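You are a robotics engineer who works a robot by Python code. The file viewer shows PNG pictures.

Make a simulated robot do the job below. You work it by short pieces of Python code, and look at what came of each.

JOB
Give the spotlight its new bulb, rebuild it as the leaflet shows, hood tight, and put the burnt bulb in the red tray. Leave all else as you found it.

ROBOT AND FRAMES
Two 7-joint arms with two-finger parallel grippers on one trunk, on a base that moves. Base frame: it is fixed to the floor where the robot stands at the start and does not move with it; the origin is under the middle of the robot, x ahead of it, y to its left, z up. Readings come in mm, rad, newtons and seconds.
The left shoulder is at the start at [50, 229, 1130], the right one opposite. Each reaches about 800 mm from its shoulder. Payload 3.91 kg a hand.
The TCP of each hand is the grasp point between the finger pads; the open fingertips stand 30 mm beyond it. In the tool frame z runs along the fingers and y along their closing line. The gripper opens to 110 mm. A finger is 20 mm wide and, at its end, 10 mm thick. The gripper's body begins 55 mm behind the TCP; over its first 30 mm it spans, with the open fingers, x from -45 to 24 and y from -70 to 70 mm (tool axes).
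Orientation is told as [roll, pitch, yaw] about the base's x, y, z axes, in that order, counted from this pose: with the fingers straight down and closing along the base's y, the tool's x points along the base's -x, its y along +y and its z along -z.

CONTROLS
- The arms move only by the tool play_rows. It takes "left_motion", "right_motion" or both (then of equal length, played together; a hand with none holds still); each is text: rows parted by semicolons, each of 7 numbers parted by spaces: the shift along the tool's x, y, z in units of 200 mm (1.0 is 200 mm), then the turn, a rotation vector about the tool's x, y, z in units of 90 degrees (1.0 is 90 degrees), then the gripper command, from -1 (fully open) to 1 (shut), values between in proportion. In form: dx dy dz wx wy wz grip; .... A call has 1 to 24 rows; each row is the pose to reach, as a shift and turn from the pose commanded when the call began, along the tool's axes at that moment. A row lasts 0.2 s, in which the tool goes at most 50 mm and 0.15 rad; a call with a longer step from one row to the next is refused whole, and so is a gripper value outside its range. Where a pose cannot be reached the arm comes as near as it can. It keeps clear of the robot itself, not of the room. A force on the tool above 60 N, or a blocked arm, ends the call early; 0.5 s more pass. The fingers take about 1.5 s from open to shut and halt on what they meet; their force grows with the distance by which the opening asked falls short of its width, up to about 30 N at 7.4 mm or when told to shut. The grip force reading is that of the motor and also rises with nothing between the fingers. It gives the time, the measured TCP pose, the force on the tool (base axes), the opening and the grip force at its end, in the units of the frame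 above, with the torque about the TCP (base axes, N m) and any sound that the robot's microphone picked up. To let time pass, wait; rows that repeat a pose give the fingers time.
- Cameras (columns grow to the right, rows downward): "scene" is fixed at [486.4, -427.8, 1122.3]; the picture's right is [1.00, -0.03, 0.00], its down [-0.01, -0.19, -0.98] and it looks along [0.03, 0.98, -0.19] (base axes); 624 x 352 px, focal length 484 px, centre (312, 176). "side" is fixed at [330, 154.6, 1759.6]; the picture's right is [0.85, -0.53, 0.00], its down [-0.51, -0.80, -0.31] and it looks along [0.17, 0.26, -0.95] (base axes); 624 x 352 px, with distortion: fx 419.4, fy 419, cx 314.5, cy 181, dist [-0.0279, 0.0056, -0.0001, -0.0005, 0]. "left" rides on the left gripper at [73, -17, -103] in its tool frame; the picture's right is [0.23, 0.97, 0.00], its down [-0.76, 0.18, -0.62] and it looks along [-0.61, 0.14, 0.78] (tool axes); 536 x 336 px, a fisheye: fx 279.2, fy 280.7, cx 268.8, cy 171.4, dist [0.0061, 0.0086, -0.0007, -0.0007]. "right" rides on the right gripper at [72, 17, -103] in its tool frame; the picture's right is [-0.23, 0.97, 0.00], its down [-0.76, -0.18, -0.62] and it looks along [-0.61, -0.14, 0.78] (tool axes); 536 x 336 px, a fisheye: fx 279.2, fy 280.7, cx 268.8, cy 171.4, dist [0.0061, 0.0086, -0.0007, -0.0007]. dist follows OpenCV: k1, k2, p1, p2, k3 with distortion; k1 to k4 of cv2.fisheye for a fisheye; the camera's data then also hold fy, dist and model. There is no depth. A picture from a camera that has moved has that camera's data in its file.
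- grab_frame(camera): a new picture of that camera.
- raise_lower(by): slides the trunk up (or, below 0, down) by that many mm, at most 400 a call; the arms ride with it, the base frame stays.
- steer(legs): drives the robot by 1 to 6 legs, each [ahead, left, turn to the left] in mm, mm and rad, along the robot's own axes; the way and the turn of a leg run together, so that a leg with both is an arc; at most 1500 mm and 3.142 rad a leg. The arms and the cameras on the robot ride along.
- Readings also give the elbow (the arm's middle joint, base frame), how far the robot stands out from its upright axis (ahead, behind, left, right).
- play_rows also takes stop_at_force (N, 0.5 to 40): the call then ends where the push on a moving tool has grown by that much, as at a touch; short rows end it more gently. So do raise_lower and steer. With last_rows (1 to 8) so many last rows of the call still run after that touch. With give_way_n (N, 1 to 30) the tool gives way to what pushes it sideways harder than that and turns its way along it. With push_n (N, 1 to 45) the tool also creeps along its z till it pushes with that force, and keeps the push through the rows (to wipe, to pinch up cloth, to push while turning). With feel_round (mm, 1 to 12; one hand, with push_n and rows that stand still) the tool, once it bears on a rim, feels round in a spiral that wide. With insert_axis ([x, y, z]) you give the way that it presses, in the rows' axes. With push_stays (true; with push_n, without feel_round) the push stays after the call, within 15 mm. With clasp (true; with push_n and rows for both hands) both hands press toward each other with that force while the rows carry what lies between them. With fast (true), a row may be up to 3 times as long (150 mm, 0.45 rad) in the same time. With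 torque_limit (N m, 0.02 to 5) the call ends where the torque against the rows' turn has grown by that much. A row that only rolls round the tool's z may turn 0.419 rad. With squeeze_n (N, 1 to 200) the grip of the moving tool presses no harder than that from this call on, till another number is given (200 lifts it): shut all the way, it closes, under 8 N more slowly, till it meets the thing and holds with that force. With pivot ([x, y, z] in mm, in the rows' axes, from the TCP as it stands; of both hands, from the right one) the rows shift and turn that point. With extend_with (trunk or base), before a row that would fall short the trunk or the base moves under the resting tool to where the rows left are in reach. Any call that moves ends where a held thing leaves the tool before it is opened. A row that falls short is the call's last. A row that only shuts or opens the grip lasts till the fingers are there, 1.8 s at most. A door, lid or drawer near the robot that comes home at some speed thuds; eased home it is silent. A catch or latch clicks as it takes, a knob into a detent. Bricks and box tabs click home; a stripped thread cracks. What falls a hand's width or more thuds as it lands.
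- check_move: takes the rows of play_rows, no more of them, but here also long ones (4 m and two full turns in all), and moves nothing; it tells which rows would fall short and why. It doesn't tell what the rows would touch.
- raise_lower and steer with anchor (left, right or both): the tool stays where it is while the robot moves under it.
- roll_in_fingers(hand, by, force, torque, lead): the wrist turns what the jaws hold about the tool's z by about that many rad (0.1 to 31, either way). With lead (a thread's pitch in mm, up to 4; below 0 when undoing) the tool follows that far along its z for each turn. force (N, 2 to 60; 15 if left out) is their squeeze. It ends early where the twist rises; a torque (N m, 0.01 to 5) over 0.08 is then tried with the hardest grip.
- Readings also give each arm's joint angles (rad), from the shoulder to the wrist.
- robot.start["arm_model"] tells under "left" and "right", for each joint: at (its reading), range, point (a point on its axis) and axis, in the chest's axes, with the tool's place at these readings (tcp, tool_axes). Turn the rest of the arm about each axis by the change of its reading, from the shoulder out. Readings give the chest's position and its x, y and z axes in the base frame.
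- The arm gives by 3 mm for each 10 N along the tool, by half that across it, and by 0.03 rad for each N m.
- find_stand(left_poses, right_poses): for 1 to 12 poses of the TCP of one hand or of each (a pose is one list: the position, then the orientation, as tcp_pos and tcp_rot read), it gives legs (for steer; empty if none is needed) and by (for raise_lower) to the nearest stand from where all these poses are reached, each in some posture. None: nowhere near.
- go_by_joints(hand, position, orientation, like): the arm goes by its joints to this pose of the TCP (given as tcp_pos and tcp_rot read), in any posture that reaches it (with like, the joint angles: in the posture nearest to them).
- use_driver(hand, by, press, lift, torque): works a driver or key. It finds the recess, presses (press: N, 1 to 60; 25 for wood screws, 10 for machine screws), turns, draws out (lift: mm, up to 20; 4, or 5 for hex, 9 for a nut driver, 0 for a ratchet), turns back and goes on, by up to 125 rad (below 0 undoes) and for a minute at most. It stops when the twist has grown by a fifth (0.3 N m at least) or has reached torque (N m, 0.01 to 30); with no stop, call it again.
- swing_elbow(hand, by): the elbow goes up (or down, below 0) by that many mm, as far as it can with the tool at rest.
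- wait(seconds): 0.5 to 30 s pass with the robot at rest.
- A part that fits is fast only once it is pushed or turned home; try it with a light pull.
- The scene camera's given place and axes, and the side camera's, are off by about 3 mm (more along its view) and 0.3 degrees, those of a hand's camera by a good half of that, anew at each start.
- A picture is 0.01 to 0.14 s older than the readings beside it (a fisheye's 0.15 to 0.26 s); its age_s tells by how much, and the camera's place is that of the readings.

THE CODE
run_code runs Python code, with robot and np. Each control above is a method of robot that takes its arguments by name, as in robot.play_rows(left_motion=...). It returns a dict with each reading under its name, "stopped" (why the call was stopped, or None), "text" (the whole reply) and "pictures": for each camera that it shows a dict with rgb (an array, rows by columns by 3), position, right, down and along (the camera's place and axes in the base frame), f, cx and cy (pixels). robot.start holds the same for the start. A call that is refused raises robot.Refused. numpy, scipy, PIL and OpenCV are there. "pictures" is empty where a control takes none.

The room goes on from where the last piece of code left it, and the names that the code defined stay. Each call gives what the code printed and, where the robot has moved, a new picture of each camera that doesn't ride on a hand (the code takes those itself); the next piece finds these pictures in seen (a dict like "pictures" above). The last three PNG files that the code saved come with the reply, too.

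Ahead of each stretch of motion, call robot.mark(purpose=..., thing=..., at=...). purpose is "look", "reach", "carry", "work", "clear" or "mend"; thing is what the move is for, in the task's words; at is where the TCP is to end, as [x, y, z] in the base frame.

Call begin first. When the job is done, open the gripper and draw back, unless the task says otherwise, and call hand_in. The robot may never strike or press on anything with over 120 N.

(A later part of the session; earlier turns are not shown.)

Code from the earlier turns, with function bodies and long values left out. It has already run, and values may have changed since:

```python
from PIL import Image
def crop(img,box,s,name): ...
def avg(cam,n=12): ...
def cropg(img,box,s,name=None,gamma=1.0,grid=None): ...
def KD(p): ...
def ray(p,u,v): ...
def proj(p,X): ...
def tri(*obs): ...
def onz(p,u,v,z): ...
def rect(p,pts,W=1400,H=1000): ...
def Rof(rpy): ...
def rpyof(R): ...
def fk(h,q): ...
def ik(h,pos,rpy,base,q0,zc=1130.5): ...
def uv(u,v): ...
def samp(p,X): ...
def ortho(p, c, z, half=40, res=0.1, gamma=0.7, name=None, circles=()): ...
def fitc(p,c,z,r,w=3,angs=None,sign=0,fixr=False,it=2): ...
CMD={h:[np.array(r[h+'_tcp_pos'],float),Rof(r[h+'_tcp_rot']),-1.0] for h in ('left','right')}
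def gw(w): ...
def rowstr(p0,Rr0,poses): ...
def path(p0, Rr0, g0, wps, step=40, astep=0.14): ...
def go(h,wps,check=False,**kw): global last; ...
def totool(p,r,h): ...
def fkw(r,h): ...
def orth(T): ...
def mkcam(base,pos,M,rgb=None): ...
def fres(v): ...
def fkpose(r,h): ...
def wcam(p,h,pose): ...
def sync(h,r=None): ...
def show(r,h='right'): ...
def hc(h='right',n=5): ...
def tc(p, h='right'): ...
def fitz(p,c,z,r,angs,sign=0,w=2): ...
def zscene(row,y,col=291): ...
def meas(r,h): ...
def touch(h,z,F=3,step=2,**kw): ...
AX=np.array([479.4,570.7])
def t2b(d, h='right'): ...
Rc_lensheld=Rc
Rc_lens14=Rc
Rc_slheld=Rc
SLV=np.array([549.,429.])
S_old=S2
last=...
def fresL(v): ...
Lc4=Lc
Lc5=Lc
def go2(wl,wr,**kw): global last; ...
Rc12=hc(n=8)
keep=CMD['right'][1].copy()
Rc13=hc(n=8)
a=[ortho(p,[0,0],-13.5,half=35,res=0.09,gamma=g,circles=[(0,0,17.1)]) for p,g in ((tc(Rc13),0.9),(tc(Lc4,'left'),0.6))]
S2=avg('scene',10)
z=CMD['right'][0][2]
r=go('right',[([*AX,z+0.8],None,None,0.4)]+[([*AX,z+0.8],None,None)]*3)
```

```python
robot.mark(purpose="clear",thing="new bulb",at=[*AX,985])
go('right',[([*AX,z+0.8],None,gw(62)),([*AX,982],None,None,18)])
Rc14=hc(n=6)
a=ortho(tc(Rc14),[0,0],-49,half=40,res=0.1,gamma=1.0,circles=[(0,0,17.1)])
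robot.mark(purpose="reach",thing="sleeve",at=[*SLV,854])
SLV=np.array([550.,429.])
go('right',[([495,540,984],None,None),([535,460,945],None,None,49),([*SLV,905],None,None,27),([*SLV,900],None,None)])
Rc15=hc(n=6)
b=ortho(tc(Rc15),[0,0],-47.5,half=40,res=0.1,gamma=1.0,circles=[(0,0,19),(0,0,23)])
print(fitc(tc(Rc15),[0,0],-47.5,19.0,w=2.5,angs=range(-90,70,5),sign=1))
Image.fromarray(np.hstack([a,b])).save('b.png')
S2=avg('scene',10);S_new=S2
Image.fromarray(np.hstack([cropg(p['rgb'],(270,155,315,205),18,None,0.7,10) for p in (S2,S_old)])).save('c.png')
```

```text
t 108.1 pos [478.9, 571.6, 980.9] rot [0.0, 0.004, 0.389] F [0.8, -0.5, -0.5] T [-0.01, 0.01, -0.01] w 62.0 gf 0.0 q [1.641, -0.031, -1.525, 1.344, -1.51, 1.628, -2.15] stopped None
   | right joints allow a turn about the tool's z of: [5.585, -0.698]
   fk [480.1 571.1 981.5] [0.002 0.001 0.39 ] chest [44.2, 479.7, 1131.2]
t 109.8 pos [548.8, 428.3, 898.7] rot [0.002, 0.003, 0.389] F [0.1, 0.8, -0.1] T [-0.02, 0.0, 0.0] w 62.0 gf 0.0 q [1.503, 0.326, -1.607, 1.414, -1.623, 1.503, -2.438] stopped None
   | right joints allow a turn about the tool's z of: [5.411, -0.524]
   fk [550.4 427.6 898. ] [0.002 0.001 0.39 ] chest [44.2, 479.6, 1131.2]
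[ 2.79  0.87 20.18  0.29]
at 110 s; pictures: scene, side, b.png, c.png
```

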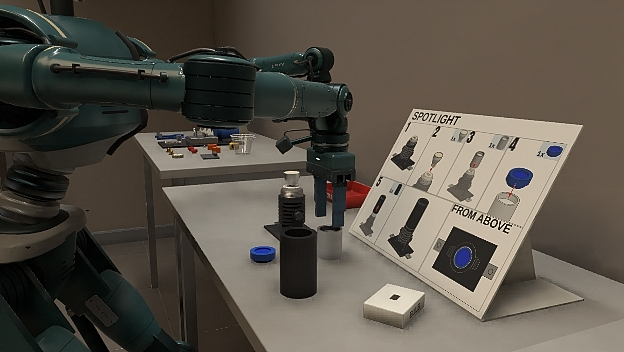

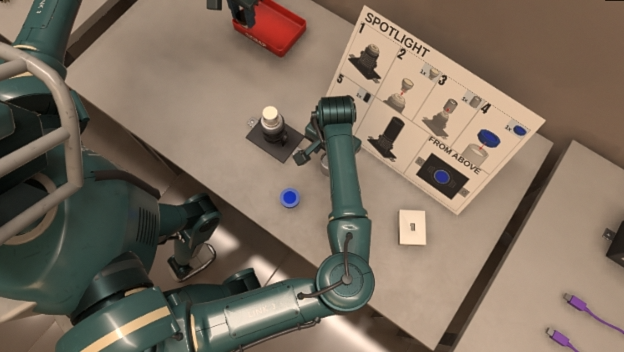

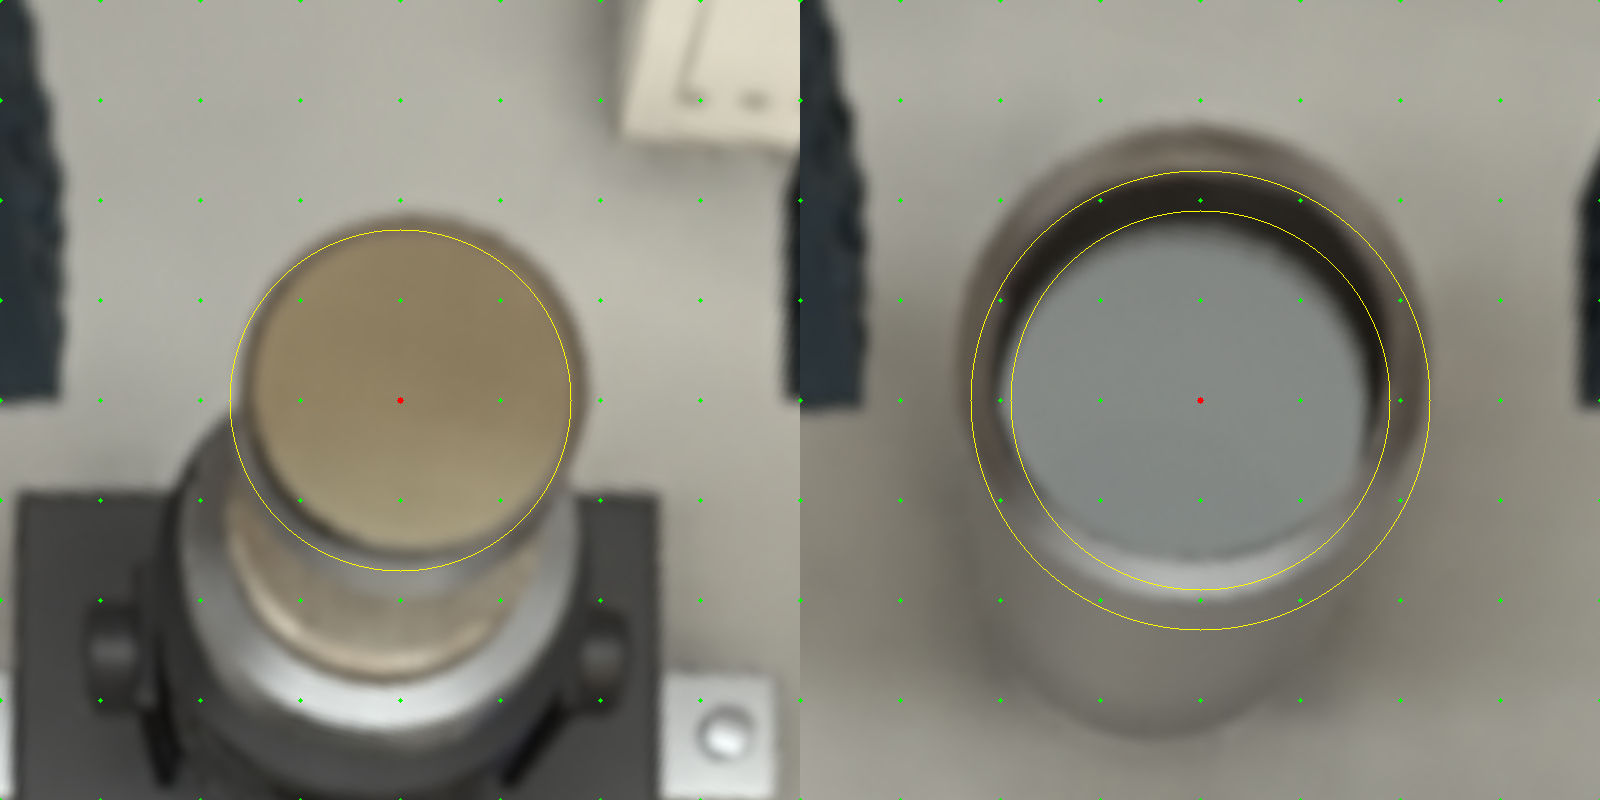

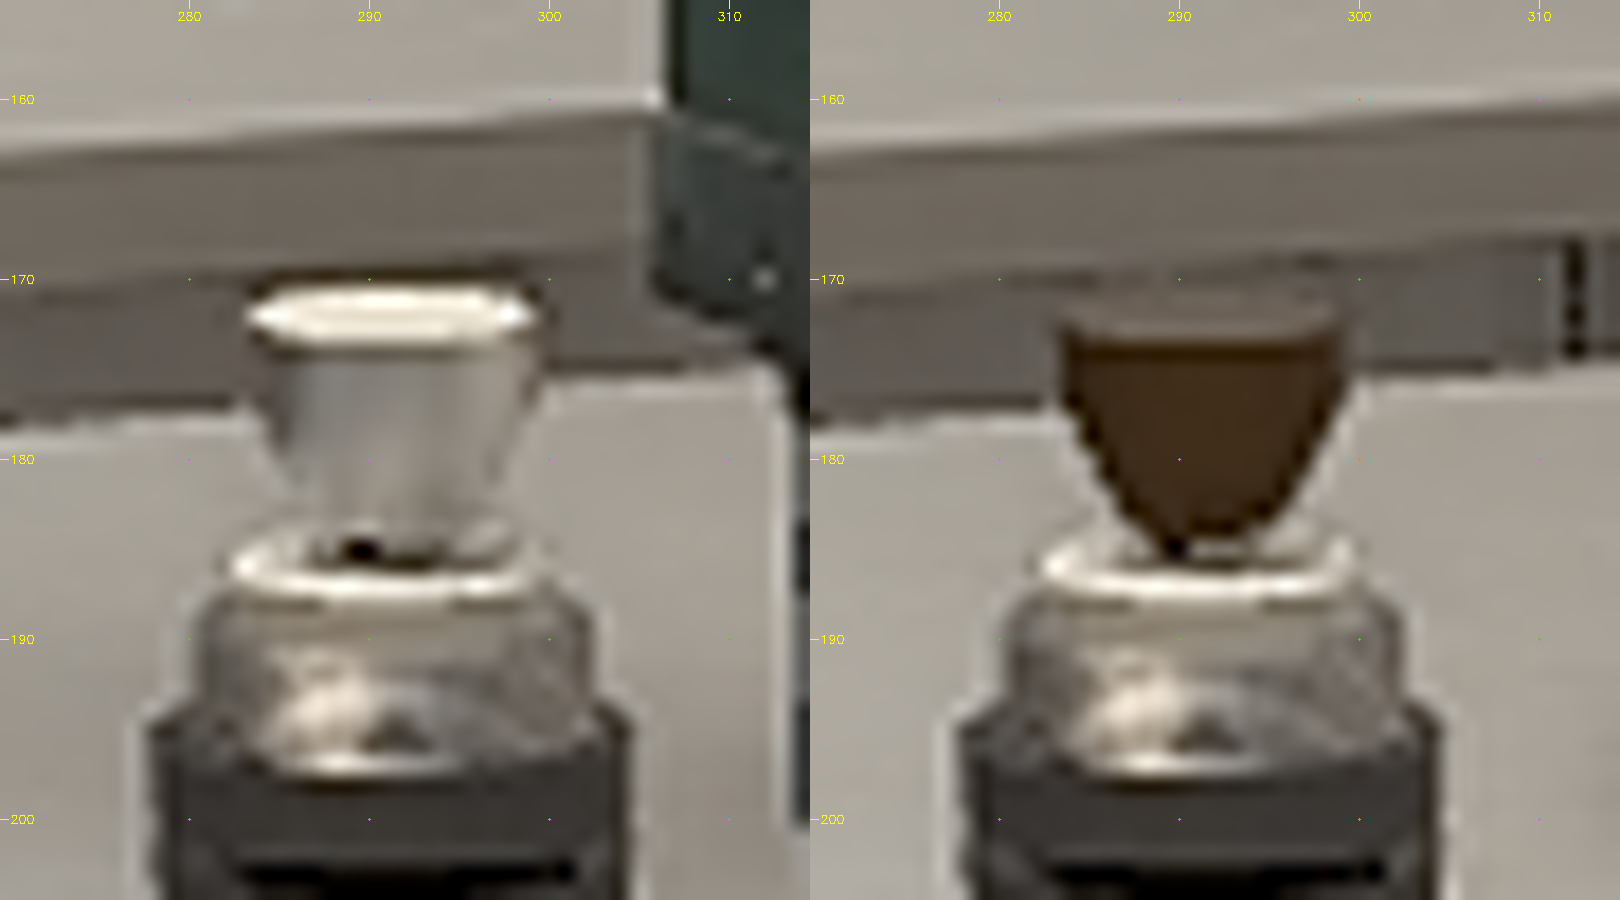

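```python
SLV=(CMD['right'][0]+t2b([2.1,1.0]))[:2]
go('right',[([*SLV,855.5],None,gw(58),22),([*SLV,855.5],None,1)],squeeze_n=18)
Rc16=hc(n=6)
robot.mark(purpose="carry",thing="sleeve",at=[*AX,952])
AXs=np.array([479.4,570.3])
go('right',[([*SLV,880],None,None,25),([540,450,950],None,None,40),([515,500,1005],None,None),([488,552,1018],None,None,32),([*AXs,1012],None,None),([*AXs,1000],None,None,6),([*AXs,1000],None,None)])
Rc17=hc(n=8)
a=[ortho(tc(p),[0,0],-1,half=35,res=0.13,gamma=0.8,circles=[(0,0,19),(0,0,23)]) for p in (Rc16,Rc17,Rc_slheld)]
Image.fromarray(np.hstack(a)).save('a.png')
a=[ortho(tc(Rc17),[0,0],-54,half=40,res=0.1,gamma=0.8,circles=[(0,0,23)]),ortho(tc(Rc17),[0,0],-195,half=80,res=0.2)]
Image.fromarray(np.hstack(a)).save('b.png')
S2=avg('scene',10)
cropg(S2['rgb'],(268,132,318,202),14,'c.png',0.7,10)
```

```text
t 111.5 pos [550.9, 431.4, 853.7] rot [0.002, 0.003, 0.391] F [-0.5, 0.8, 0.2] T [0.0, -0.01, 0.01] w 46.6 gf 17.6 q [1.433, 0.304, -1.646, 1.368, -1.674, 1.433, -2.452] stopped None
   | right joints allow a turn about the tool's z of: [5.76, -0.524]
   fk [551.9 429.4 853.4] [0.001 0.004 0.389] chest [44.2, 479.7, 1131.2]
t 113.8 pos [478.1, 569.6, 998.8] rot [0.002, 0.003, 0.391] F [-0.4, 0.2, -0.1] T [0.02, 0.02, 0.02] w 46.6 gf 18.2 q [1.669, -0.03, -1.501, 1.342, -1.487, 1.658, -2.152] stopped None
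   | right joints allow a turn about the tool's z of: [5.236, -0.698]
   fk [478.8 570.  999.7] [0.002 0.003 0.393] chest [44.3, 479.7, 1131.2]
at 114 s; pictures: scene, side, a.png, b.png, c.png
```

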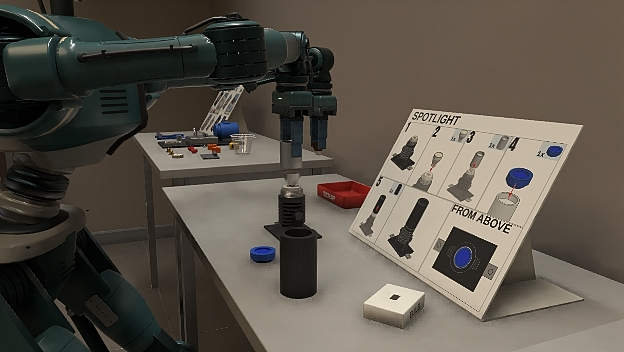

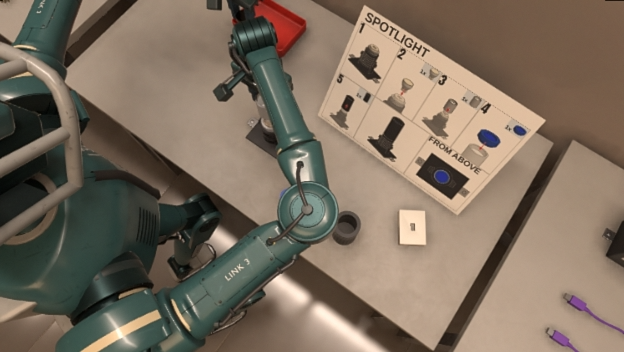

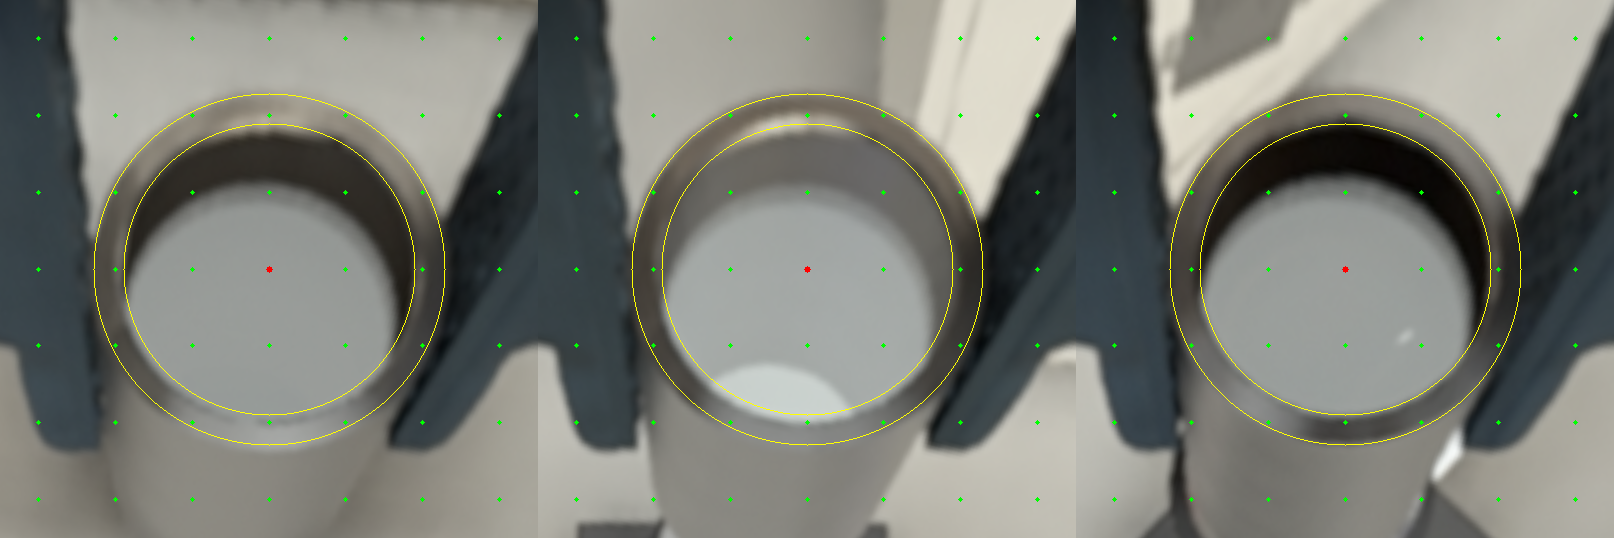

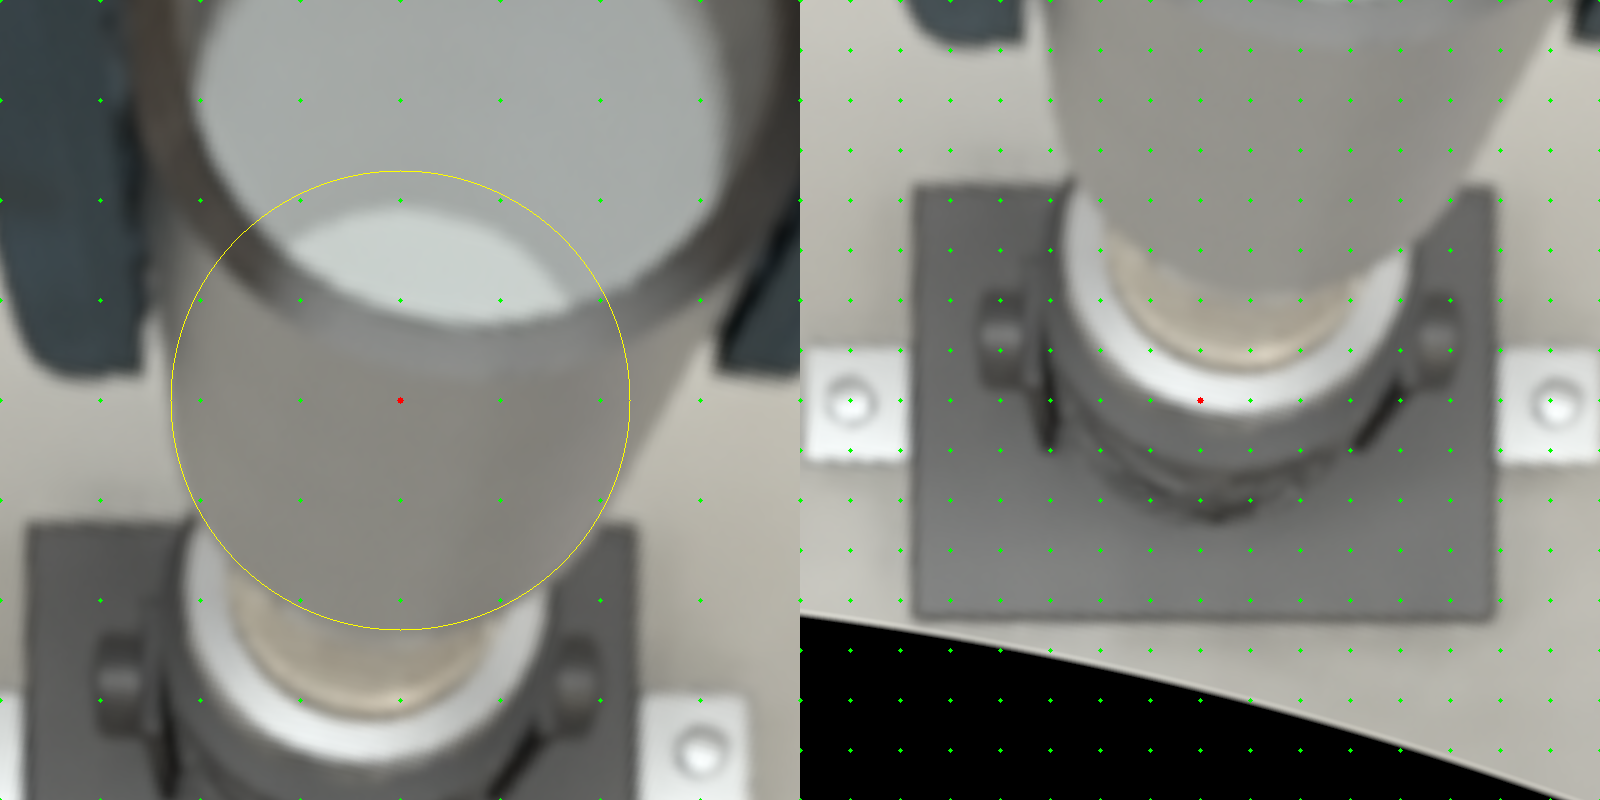

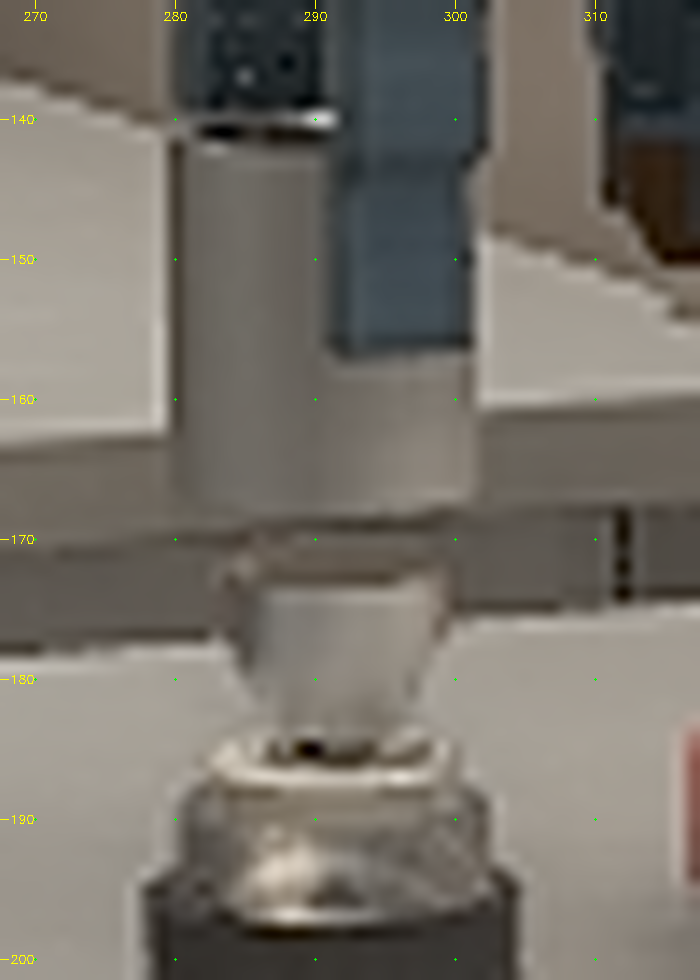

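```python
def ring(p,zt,sign=-1):
    return fitc(tc(p),[0,0],898.5-zt,23.2,w=2.0,angs=range(95,250,4),sign=sign)
for nm,p,zt in (('over socket',Rc12,969),('bulb seated',Rc13,947.2),('now',Rc17,999.5)):
    print(nm,ring(p,zt),fitc(tc(p),[0,0],898.5-zt,23.1,w=2.0,angs=range(95,250,4),sign=-1,fixr=True))
print('sleeve bottom',fitc(tc(Rc17),[-1,0],-54.5,23.1,w=1.5,angs=range(125,225,3),sign=1,fixr=True))
print('sleeve top',fitc(tc(Rc17),[-.5,0],-1,23.1,w=1.5,angs=range(-65,70,3),sign=1))
g=S2['rgb'].mean(2)
for row in (145,150,155,160): print(row,g[row,277:283].round(),g[row,299:305].round())
for row in (190,192): print(row,g[row,277:283].round(),g[row,299:305].round())
```

```text
over socket [-0.33 -0.37 24.41  0.09] [-1.79 -0.4  23.1   0.15]
bulb seated [ 0.35  0.12 24.4   0.18] [-1.05 -0.12 23.1   0.22]
now [-1.06 -0.36 23.9   0.06] [-1.99 -0.33 23.1   0.18]
sleeve bottom [-0.45 -0.06 23.1   0.13]
sleeve top [-0.18 -0.03 23.07  0.05]
145 [122. 126. 126.  34.  59.  64.] [38. 32. 67. 86. 75. 75.]
150 [130. 135. 134.  40.  59.  65.] [ 44.  39.  24. 139. 131. 131.]
155 [135. 137. 159.  41.  57.  65.] [ 41.  34.  44. 146. 133. 130.]
160 [136. 136. 158.  42.  58.  67.] [ 89.  84.  73. 146. 151. 149.]
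190 [122. 120. 132. 101.  58.  71.] [ 71.  63.  71.  60. 127. 128.]
192 [115. 115. 128.  94.  47.  46.] [ 71.  91.  68.  64. 121. 118.]
at 114 s; pictures: none, as the robot has not moved
```

```python
def settle(h='right'):
    global last
    last=robot.wait(seconds=0.5);show(last,h)
settle()
Rc18=hc(n=8)
print(fitc(tc(Rc18),[0,0],898.5-999.5,23.1,w=2.0,angs=range(95,250,4),sign=-1,fixr=True))
S2=avg('scene',10);g=S2['rgb'].mean(2)
for row in (145,150,155,160,190): print(row,g[row,277:283].round(),g[row,299:305].round())
a=[ortho(tc(Rc18),[0,0],-65.5,half=40,res=0.1,gamma=0.8,circles=[(0,0,17.1)]),ortho(tc(Rc18),[0,0],-195,half=80,res=0.2)]
Image.fromarray(np.hstack(a)).save('b.png')
```

```text
t 114.3 pos [478.2, 569.4, 999.0] rot [0.002, 0.003, 0.391] F [-0.6, 0.8, -0.2] T [0.01, -0.02, 0.0] w 46.6 gf 17.4 q [1.669, -0.03, -1.501, 1.34, -1.487, 1.658, -2.152] stopped None
   | left_mean force: [-0.11, 0.15, 0.06]
   | right_mean force: [-0.21, 0.24, -1.04]
   fk [479.3 569.9 999.7] [0.002 0.003 0.391] chest [44.3, 479.7, 1131.2]
[-0.45 -0.42 23.1   0.15]
145 [122. 123. 141.  37.  59.  65.] [37. 32. 48. 95. 73. 76.]
150 [130. 131. 151.  40.  62.  67.] [ 43.  41.  22. 135. 132. 131.]
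155 [136. 136. 156.  46.  58.  65.] [ 40.  38.  20. 140. 135. 131.]
160 [135. 136. 156.  53.  61.  68.] [ 87.  85.  76. 131. 152. 149.]
190 [122. 121. 131. 101.  58.  72.] [ 71.  63.  72.  60. 127. 128.]
at 114 s; pictures: scene, side, b.png
```

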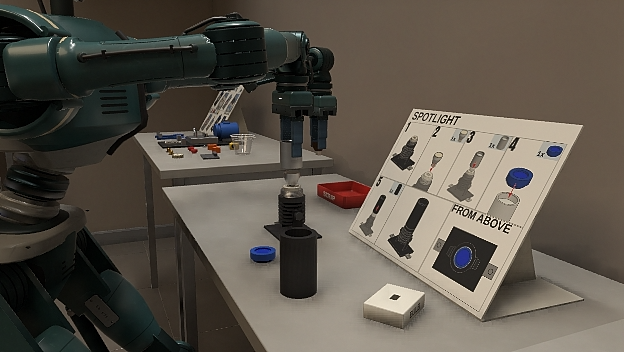

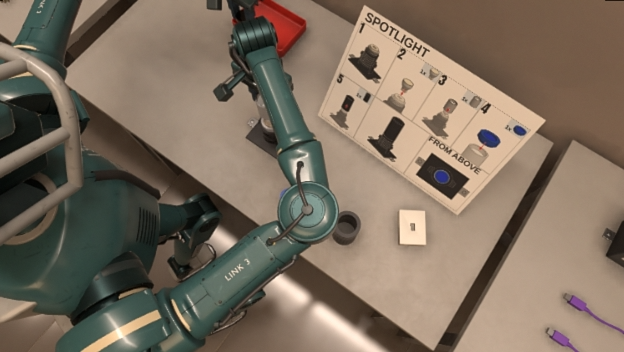

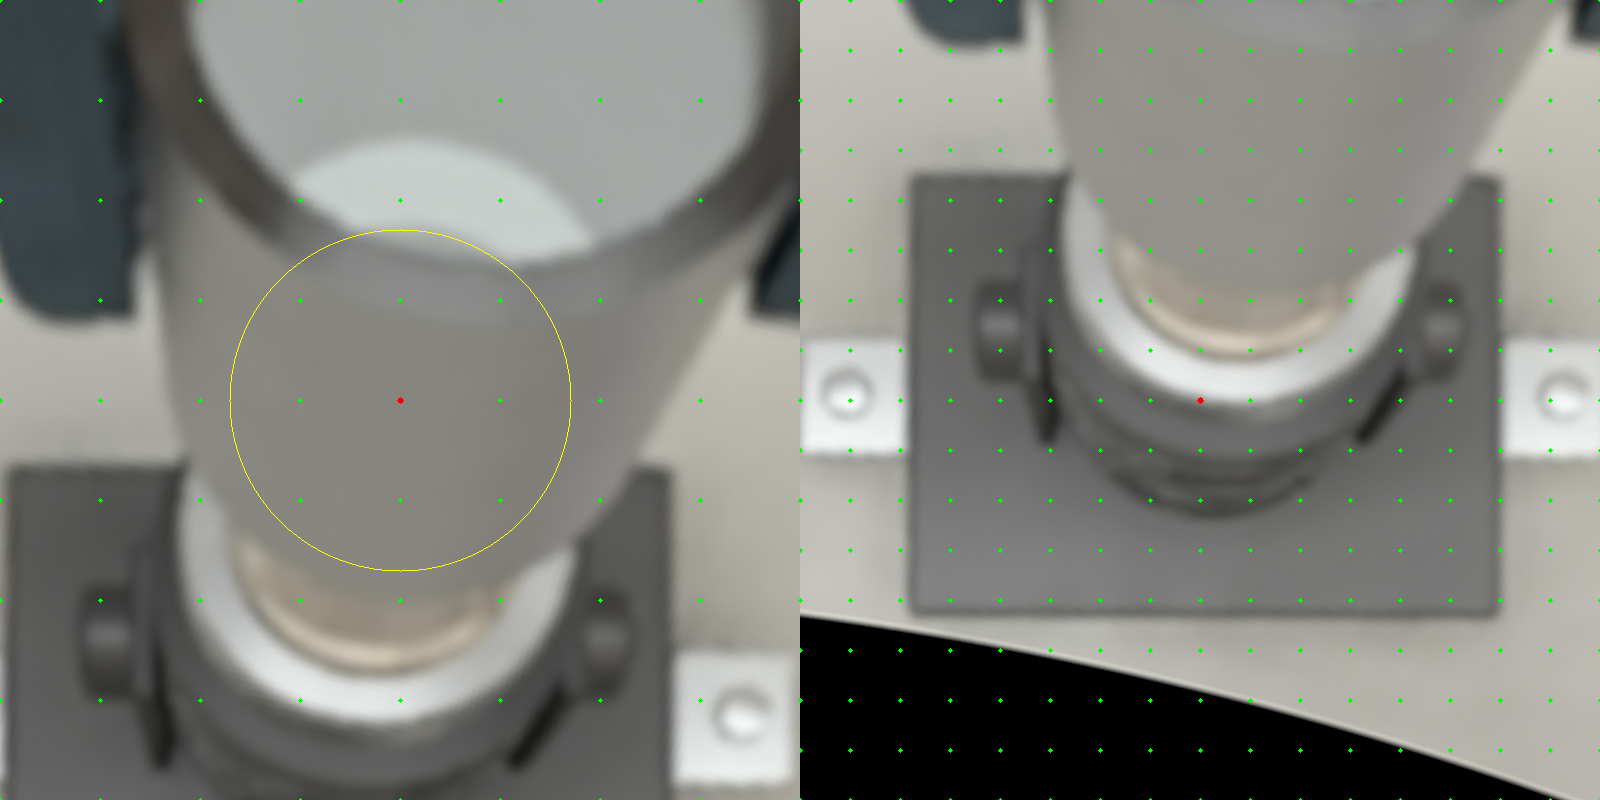

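```python
AXs=(CMD['right'][0]+t2b([1.0,-0.25]))[:2];print(AXs)
keep=CMD['right'][1].copy()
r=go('right',[([*AXs,997],None,None,3),([*AXs,962],None,None,3.5),([*AXs,945],None,None,1.7)],stop_at_force=6)
if r['stopped']: CMD['right']=[np.array([*AXs,meas(r,'right')[0][2]]),keep,1]
Rc19=hc(n=8)
ortho(tc(Rc19),[0,0],-54,half=50,res=0.12,gamma=0.8,circles=[(0,0,23)],name='b.png')
S2=avg('scene',10)
cropg(S2['rgb'],(268,142,318,212),14,'c.png',0.7,10)
```

```text
[480.421 570.445]
t 119.1 pos [479.1, 571.4, 951.2] rot [0.002, 0.003, 0.391] F [-0.8, -0.1, -0.4] T [0.02, 0.04, 0.01] w 46.6 gf 17.8 q [1.592, -0.026, -1.562, 1.353, -1.55, 1.583, -2.15] stopped stopped in row 22 (right hand): the force on the tool changed by as much as was asked; the commanded pose now lies on the row's line, as far along as the tool got
   | right joints allow a turn about the tool's z of: [5.061, -0.873]
   | stopped in row 22 (right hand): the force on the tool changed by as much as was asked; the commanded pose now lies on the row's line, as far along as the tool got
   fk [480.9 570.1 951.2] [0.001 0.001 0.391] chest [44.1, 479.7, 1131.2]
at 119 s; pictures: scene, side, b.png, c.png
```

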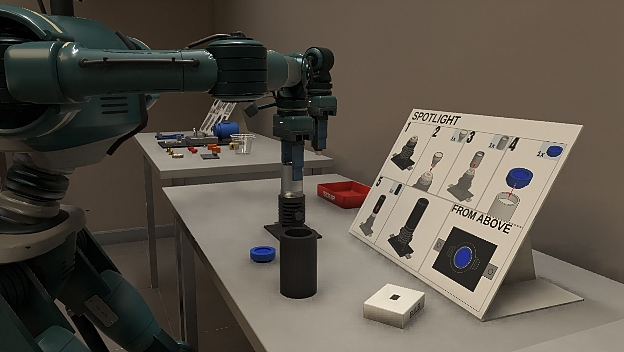

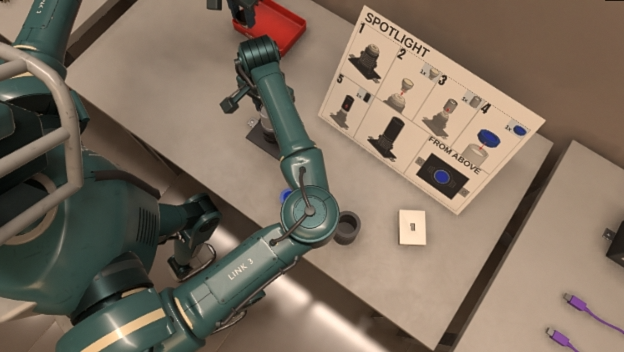

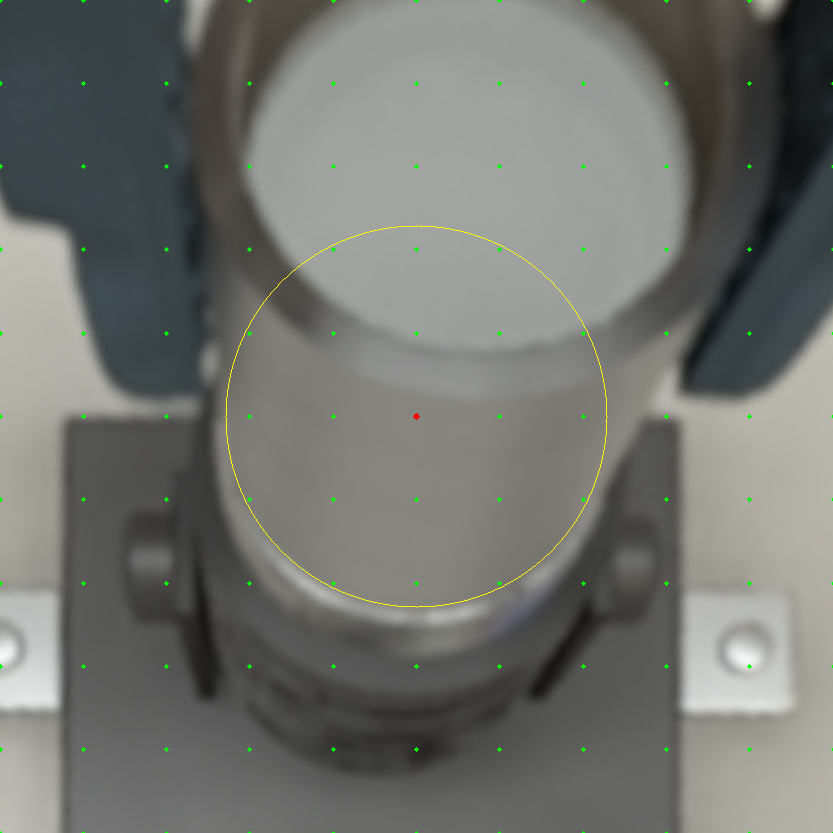

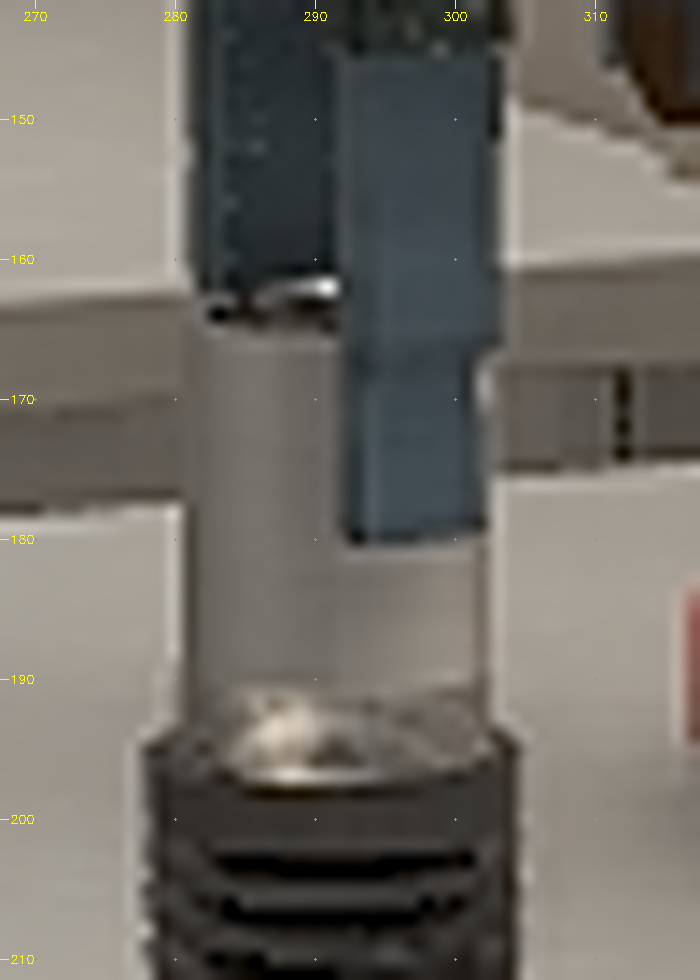

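```python
z=CMD['right'][0][2]
robot.mark(purpose="clear",thing="sleeve",at=[*AXs,998])
go('right',[([*AXs,z],None,gw(62)),([*AXs,995],None,None,22)])
LENS=np.array([428.,411.])
robot.mark(purpose="reach",thing="lens",at=[*LENS,839])
go('right',[([476,556,1002],None,None),([462,515,998],None,None,45),([438,445,935],None,None,49),([*LENS,885],None,None,32),([*LENS,862],None,None,12)])
settle()
Rc20=hc(n=8)
for z in (-43,-45):print(z,fitc(tc(Rc20),[0,0],z,15,w=3,angs=range(60,280,5)))
ortho(tc(Rc20),[0,0],-44,half=40,res=0.1,gamma=0.8,circles=[(0,0,23)],name='b.png')
S2=avg('scene',10);D2=avg('side',8)
cropg(D2['rgb'],(243,88,298,147),14,'c.png',0.7,10)
```

```text
t 120.3 pos [480.0, 571.1, 994.6] rot [0.002, 0.002, 0.388] F [-0.5, 0.7, 0.1] T [-0.01, -0.01, 0.0] w 61.7 gf 0.0 q [1.66, -0.028, -1.508, 1.339, -1.496, 1.648, -2.157] stopped None
   | right joints allow a turn about the tool's z of: [5.236, -0.698]
   fk [481.3 569.4 994.2] [0.002 0.    0.391] chest [44.1, 479.6, 1131.2]
t 122.4 pos [427.7, 411.8, 860.2] rot [0.001, 0.004, 0.39] F [0.3, 0.2, 0.2] T [0.0, 0.0, 0.0] w 61.7 gf 0.0 q [1.428, 0.508, -1.672, 1.936, -1.745, 1.457, -2.086] stopped None
   | right joints allow a turn about the tool's z of: [5.236, -0.873]
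   fk [429.2 410.6 860.8] [0.002 0.004 0.391] chest [44.2, 479.7, 1131.2]
t 122.9 pos [428.0, 411.8, 860.5] rot [0.001, 0.002, 0.39] F [-0.7, -0.1, -0.3] T [0.01, 0.0, -0.02] w 61.7 gf 0.1 q [1.428, 0.508, -1.672, 1.936, -1.745, 1.457, -2.086] stopped None
   | left_mean force: [-0.04, 0.47, -0.38]
   | right_mean force: [-0.1, -0.32, 0.14]
   fk [429.2 410.6 860.8] [0.002 0.004 0.391] chest [44.2, 479.7, 1131.2]
-43 [-1.07  1.24 15.32  0.05]
-45 [-0.06  1.04 15.53  0.05]
at 123 s; pictures: scene, side, b.png, c.png
```

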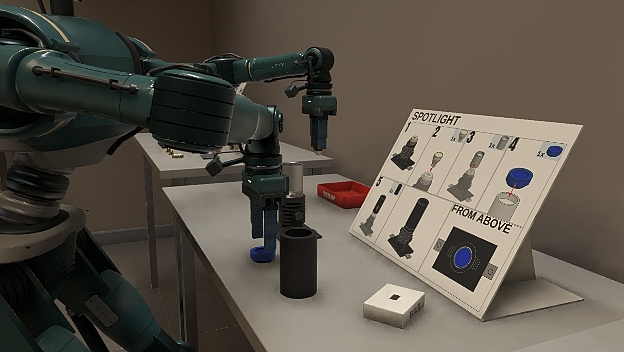

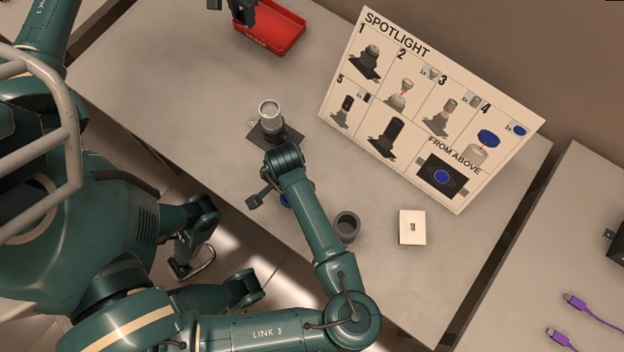

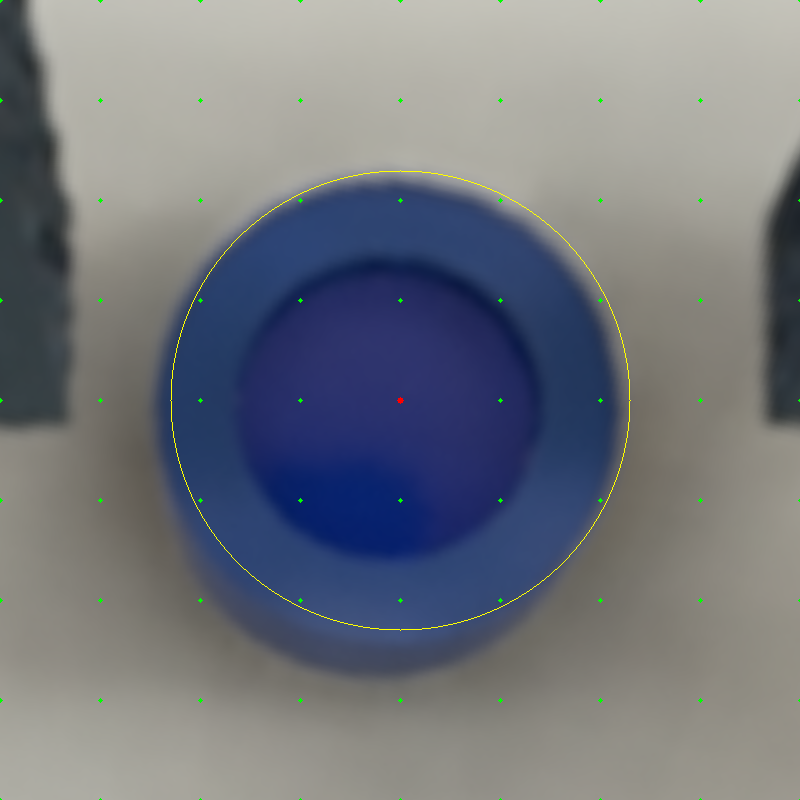

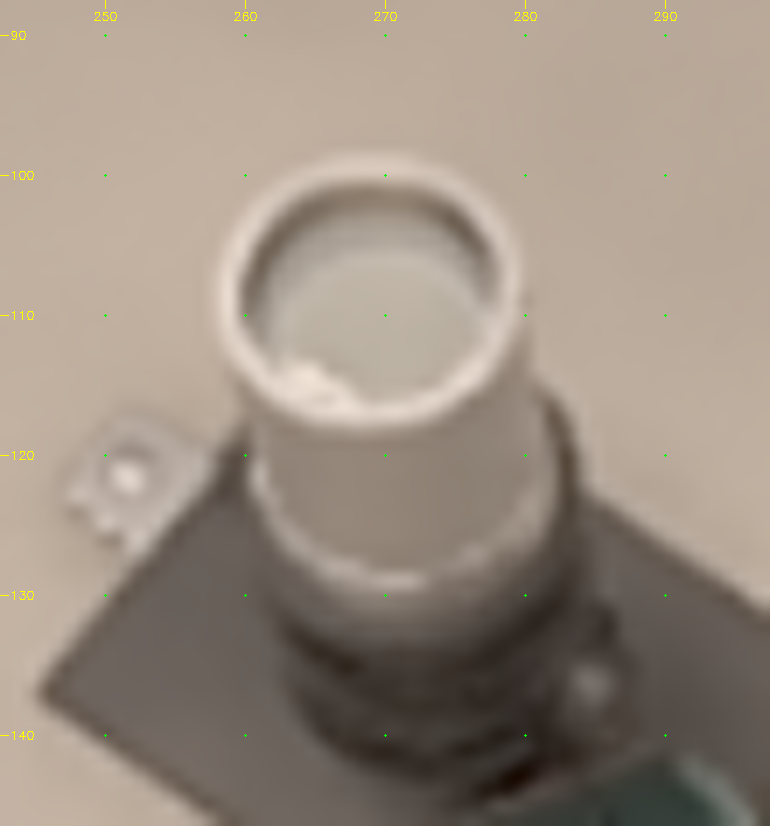

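```python
LENS=(CMD['right'][0]+t2b([-1.0,1.2]))[:2]
zl=862-21.3
go('right',[([*LENS,zl],None,gw(58),11),([*LENS,zl],None,1)],squeeze_n=15)
Rc21=hc(n=6);print(fitc(tc(Rc21),[0,0],-22,15,w=2,angs=range(60,280,5)))
robot.mark(purpose="carry",thing="lens",at=[*AXs,985])
go('right',[([*LENS,870],None,None,30),([436,440,945],None,None,42),([455,495,1000],None,None,42),([474,552,1012],None,None,32),([*AXs,1008],None,None),([*AXs,999.5],None,None,5)])
settle()
Rc22=hc(n=8);print('lens',fitc(tc(Rc22),[0,0],-22,15,w=2,angs=range(60,280,5)))
a=[ortho(tc(p),[0,0],-47,half=40,res=0.1,gamma=0.8,circles=[(0,0,23),(0,0,19)]) for p in (Rc22,Rc_lens14)]
Image.fromarray(np.hstack(a)).save('a.png')
ortho(tc(Rc22),[0,0],-194,half=80,res=0.2,name='b.png')
S2=avg('scene',10)
cropg(S2['rgb'],(268,132,318,202),14,'c.png',0.7,10)
```

```text
t 124.3 pos [426.5, 412.1, 841.1] rot [0.001, 0.002, 0.388] F [-0.4, -0.9, -0.2] T [-0.02, -0.01, 0.01] w 46.4 gf 10.8 q [1.391, 0.499, -1.7, 1.922, -1.792, 1.426, -2.079] stopped None
   | right joints allow a turn about the tool's z of: [5.236, -0.873]
   fk [426.9 411.8 839.5] [0.001 0.003 0.39 ] chest [44.2, 479.7, 1131.2]
[ 0.14  0.01 15.12  0.09]
t 126.6 pos [480.4, 570.9, 998.7] rot [0.001, 0.002, 0.388] F [-0.9, 0.0, 0.7] T [0.0, -0.01, -0.01] w 46.4 gf 14.2 q [1.66, -0.031, -1.491, 1.332, -1.501, 1.667, -2.159] stopped None
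   | right joints allow a turn about the tool's z of: [5.236, -0.698]
   fk [482.  569.2 999.4] [0.    0.001 0.39 ] chest [44.3, 479.7, 1131.2]
t 127.1 pos [480.3, 570.8, 998.5] rot [0.001, 0.002, 0.388] F [0.5, -0.2, 0.4] T [-0.02, 0.0, 0.02] w 46.4 gf 14.1 q [1.658, -0.031, -1.492, 1.332, -1.501, 1.665, -2.159] stopped None
   | left_mean force: [-0.42, 0.23, -0.23]
   | right_mean force: [-0.06, -0.13, -0.18]
   fk [481.8 569.4 998.3] [0.002 0.002 0.39 ] chest [44.2, 479.7, 1131.2]
lens [ 0.26  0.03 15.21  0.06]
at 127 s; pictures: scene, side, a.png, b.png, c.png
```

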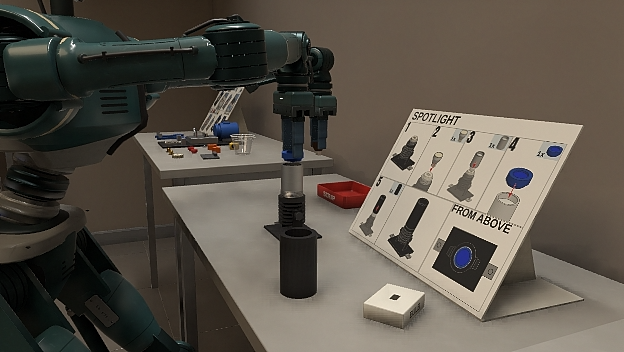

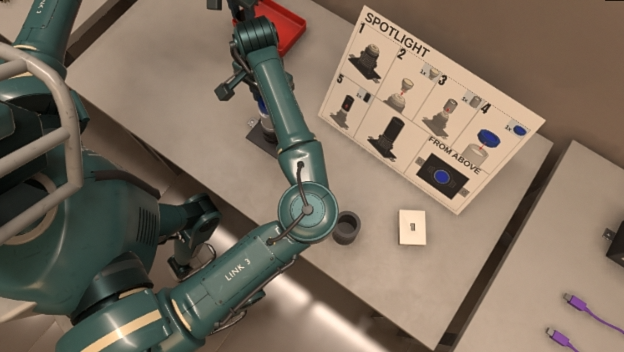

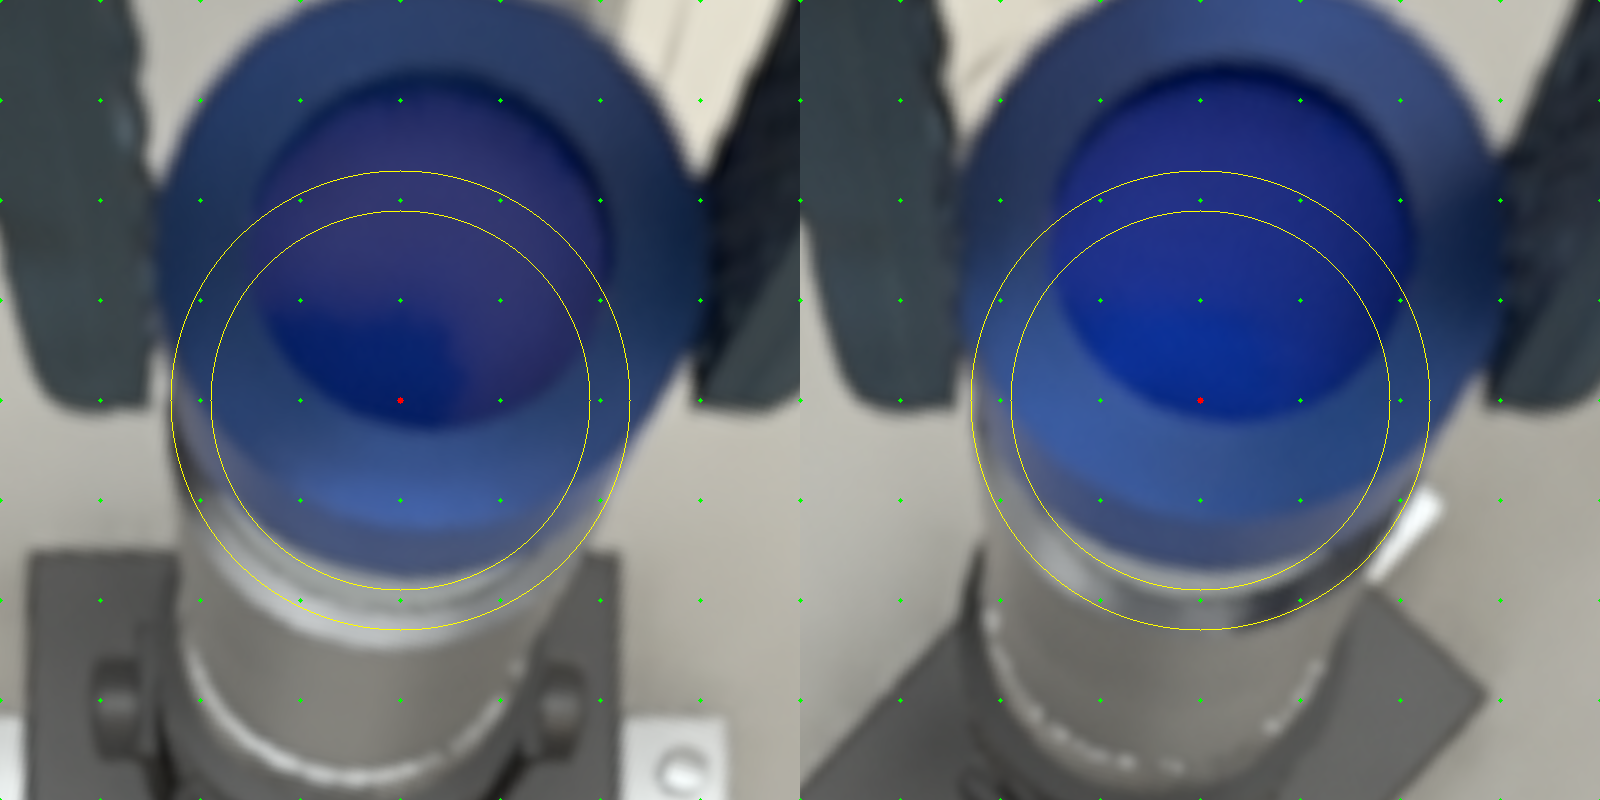

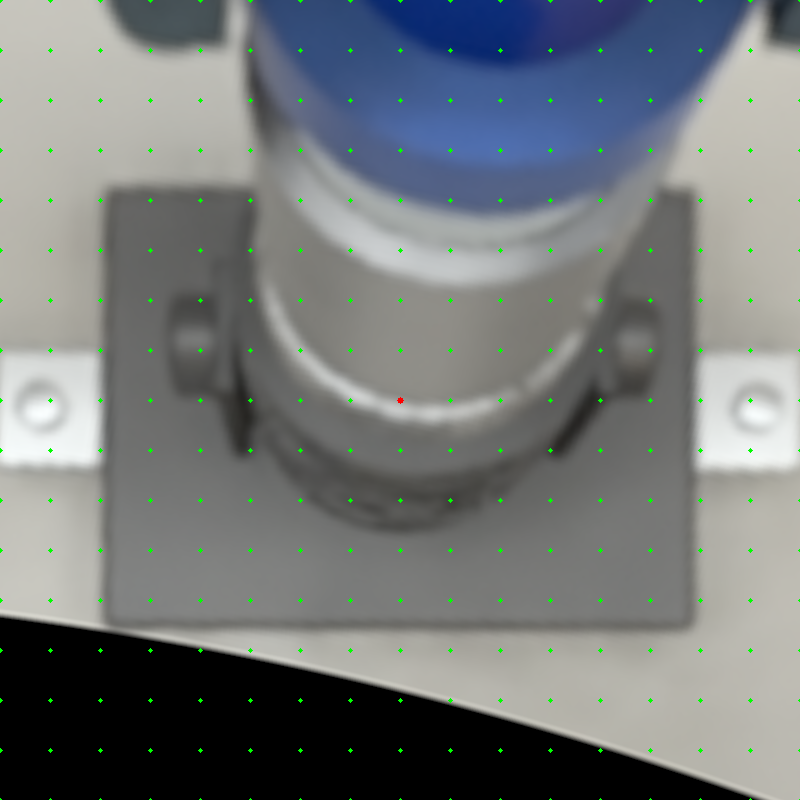

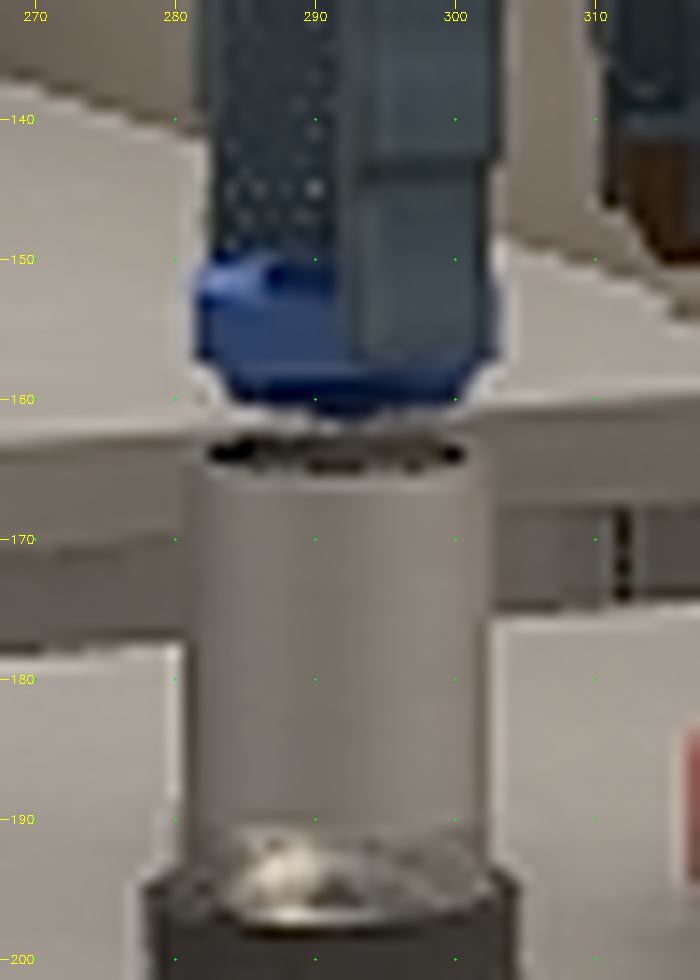

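```python
AXl=(CMD['right'][0]+t2b([-1.3,0.4]))[:2];print(AXl)
keep=CMD['right'][1].copy()
r=go('right',[([*AXl,997.5],None,None,3),([*AXl,979],None,None,1.6)],stop_at_force=5)
if r['stopped']: CMD['right']=[np.array([*AXl,meas(r,'right')[0][2]]),keep,1]
Rc23=hc(n=8);print('lens',fitc(tc(Rc23),[0,0],-22,15,w=2,angs=range(60,280,5)))
a=[ortho(tc(p),[0,0],-32.5,half=40,res=0.1,gamma=0.8,circles=[(0,0,23)]) for p in (Rc23,Rc_lensheld)]
Image.fromarray(np.hstack(a)).save('a.png')
S2=avg('scene',10)
cropg(S2['rgb'],(268,132,318,202),14,'c.png',0.7,10)
```

```text
[479.066 570.326]
t 130.1 pos [479.2, 570.1, 985.7] rot [0.001, 0.002, 0.388] F [-0.2, 0.1, 0.7] T [0.03, -0.03, -0.01] w 46.4 gf 14.7 q [1.637, -0.028, -1.508, 1.349, -1.518, 1.644, -2.149] stopped stopped in row 13 (right hand): the force on the tool changed by as much as was asked; the commanded pose now lies on the row's line, as far along as the tool got
   | right joints allow a turn about the tool's z of: [5.585, -0.698]
   | stopped in row 13 (right hand): the force on the tool changed by as much as was asked; the commanded pose now lies on the row's line, as far along as the tool got
   fk [479.5 570.  985.1] [0.001 0.001 0.391] chest [44.1, 479.7, 1131.2]
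lens [ 0.21  0.02 15.14  0.06]
at 130 s; pictures: scene, side, a.png, c.png
```

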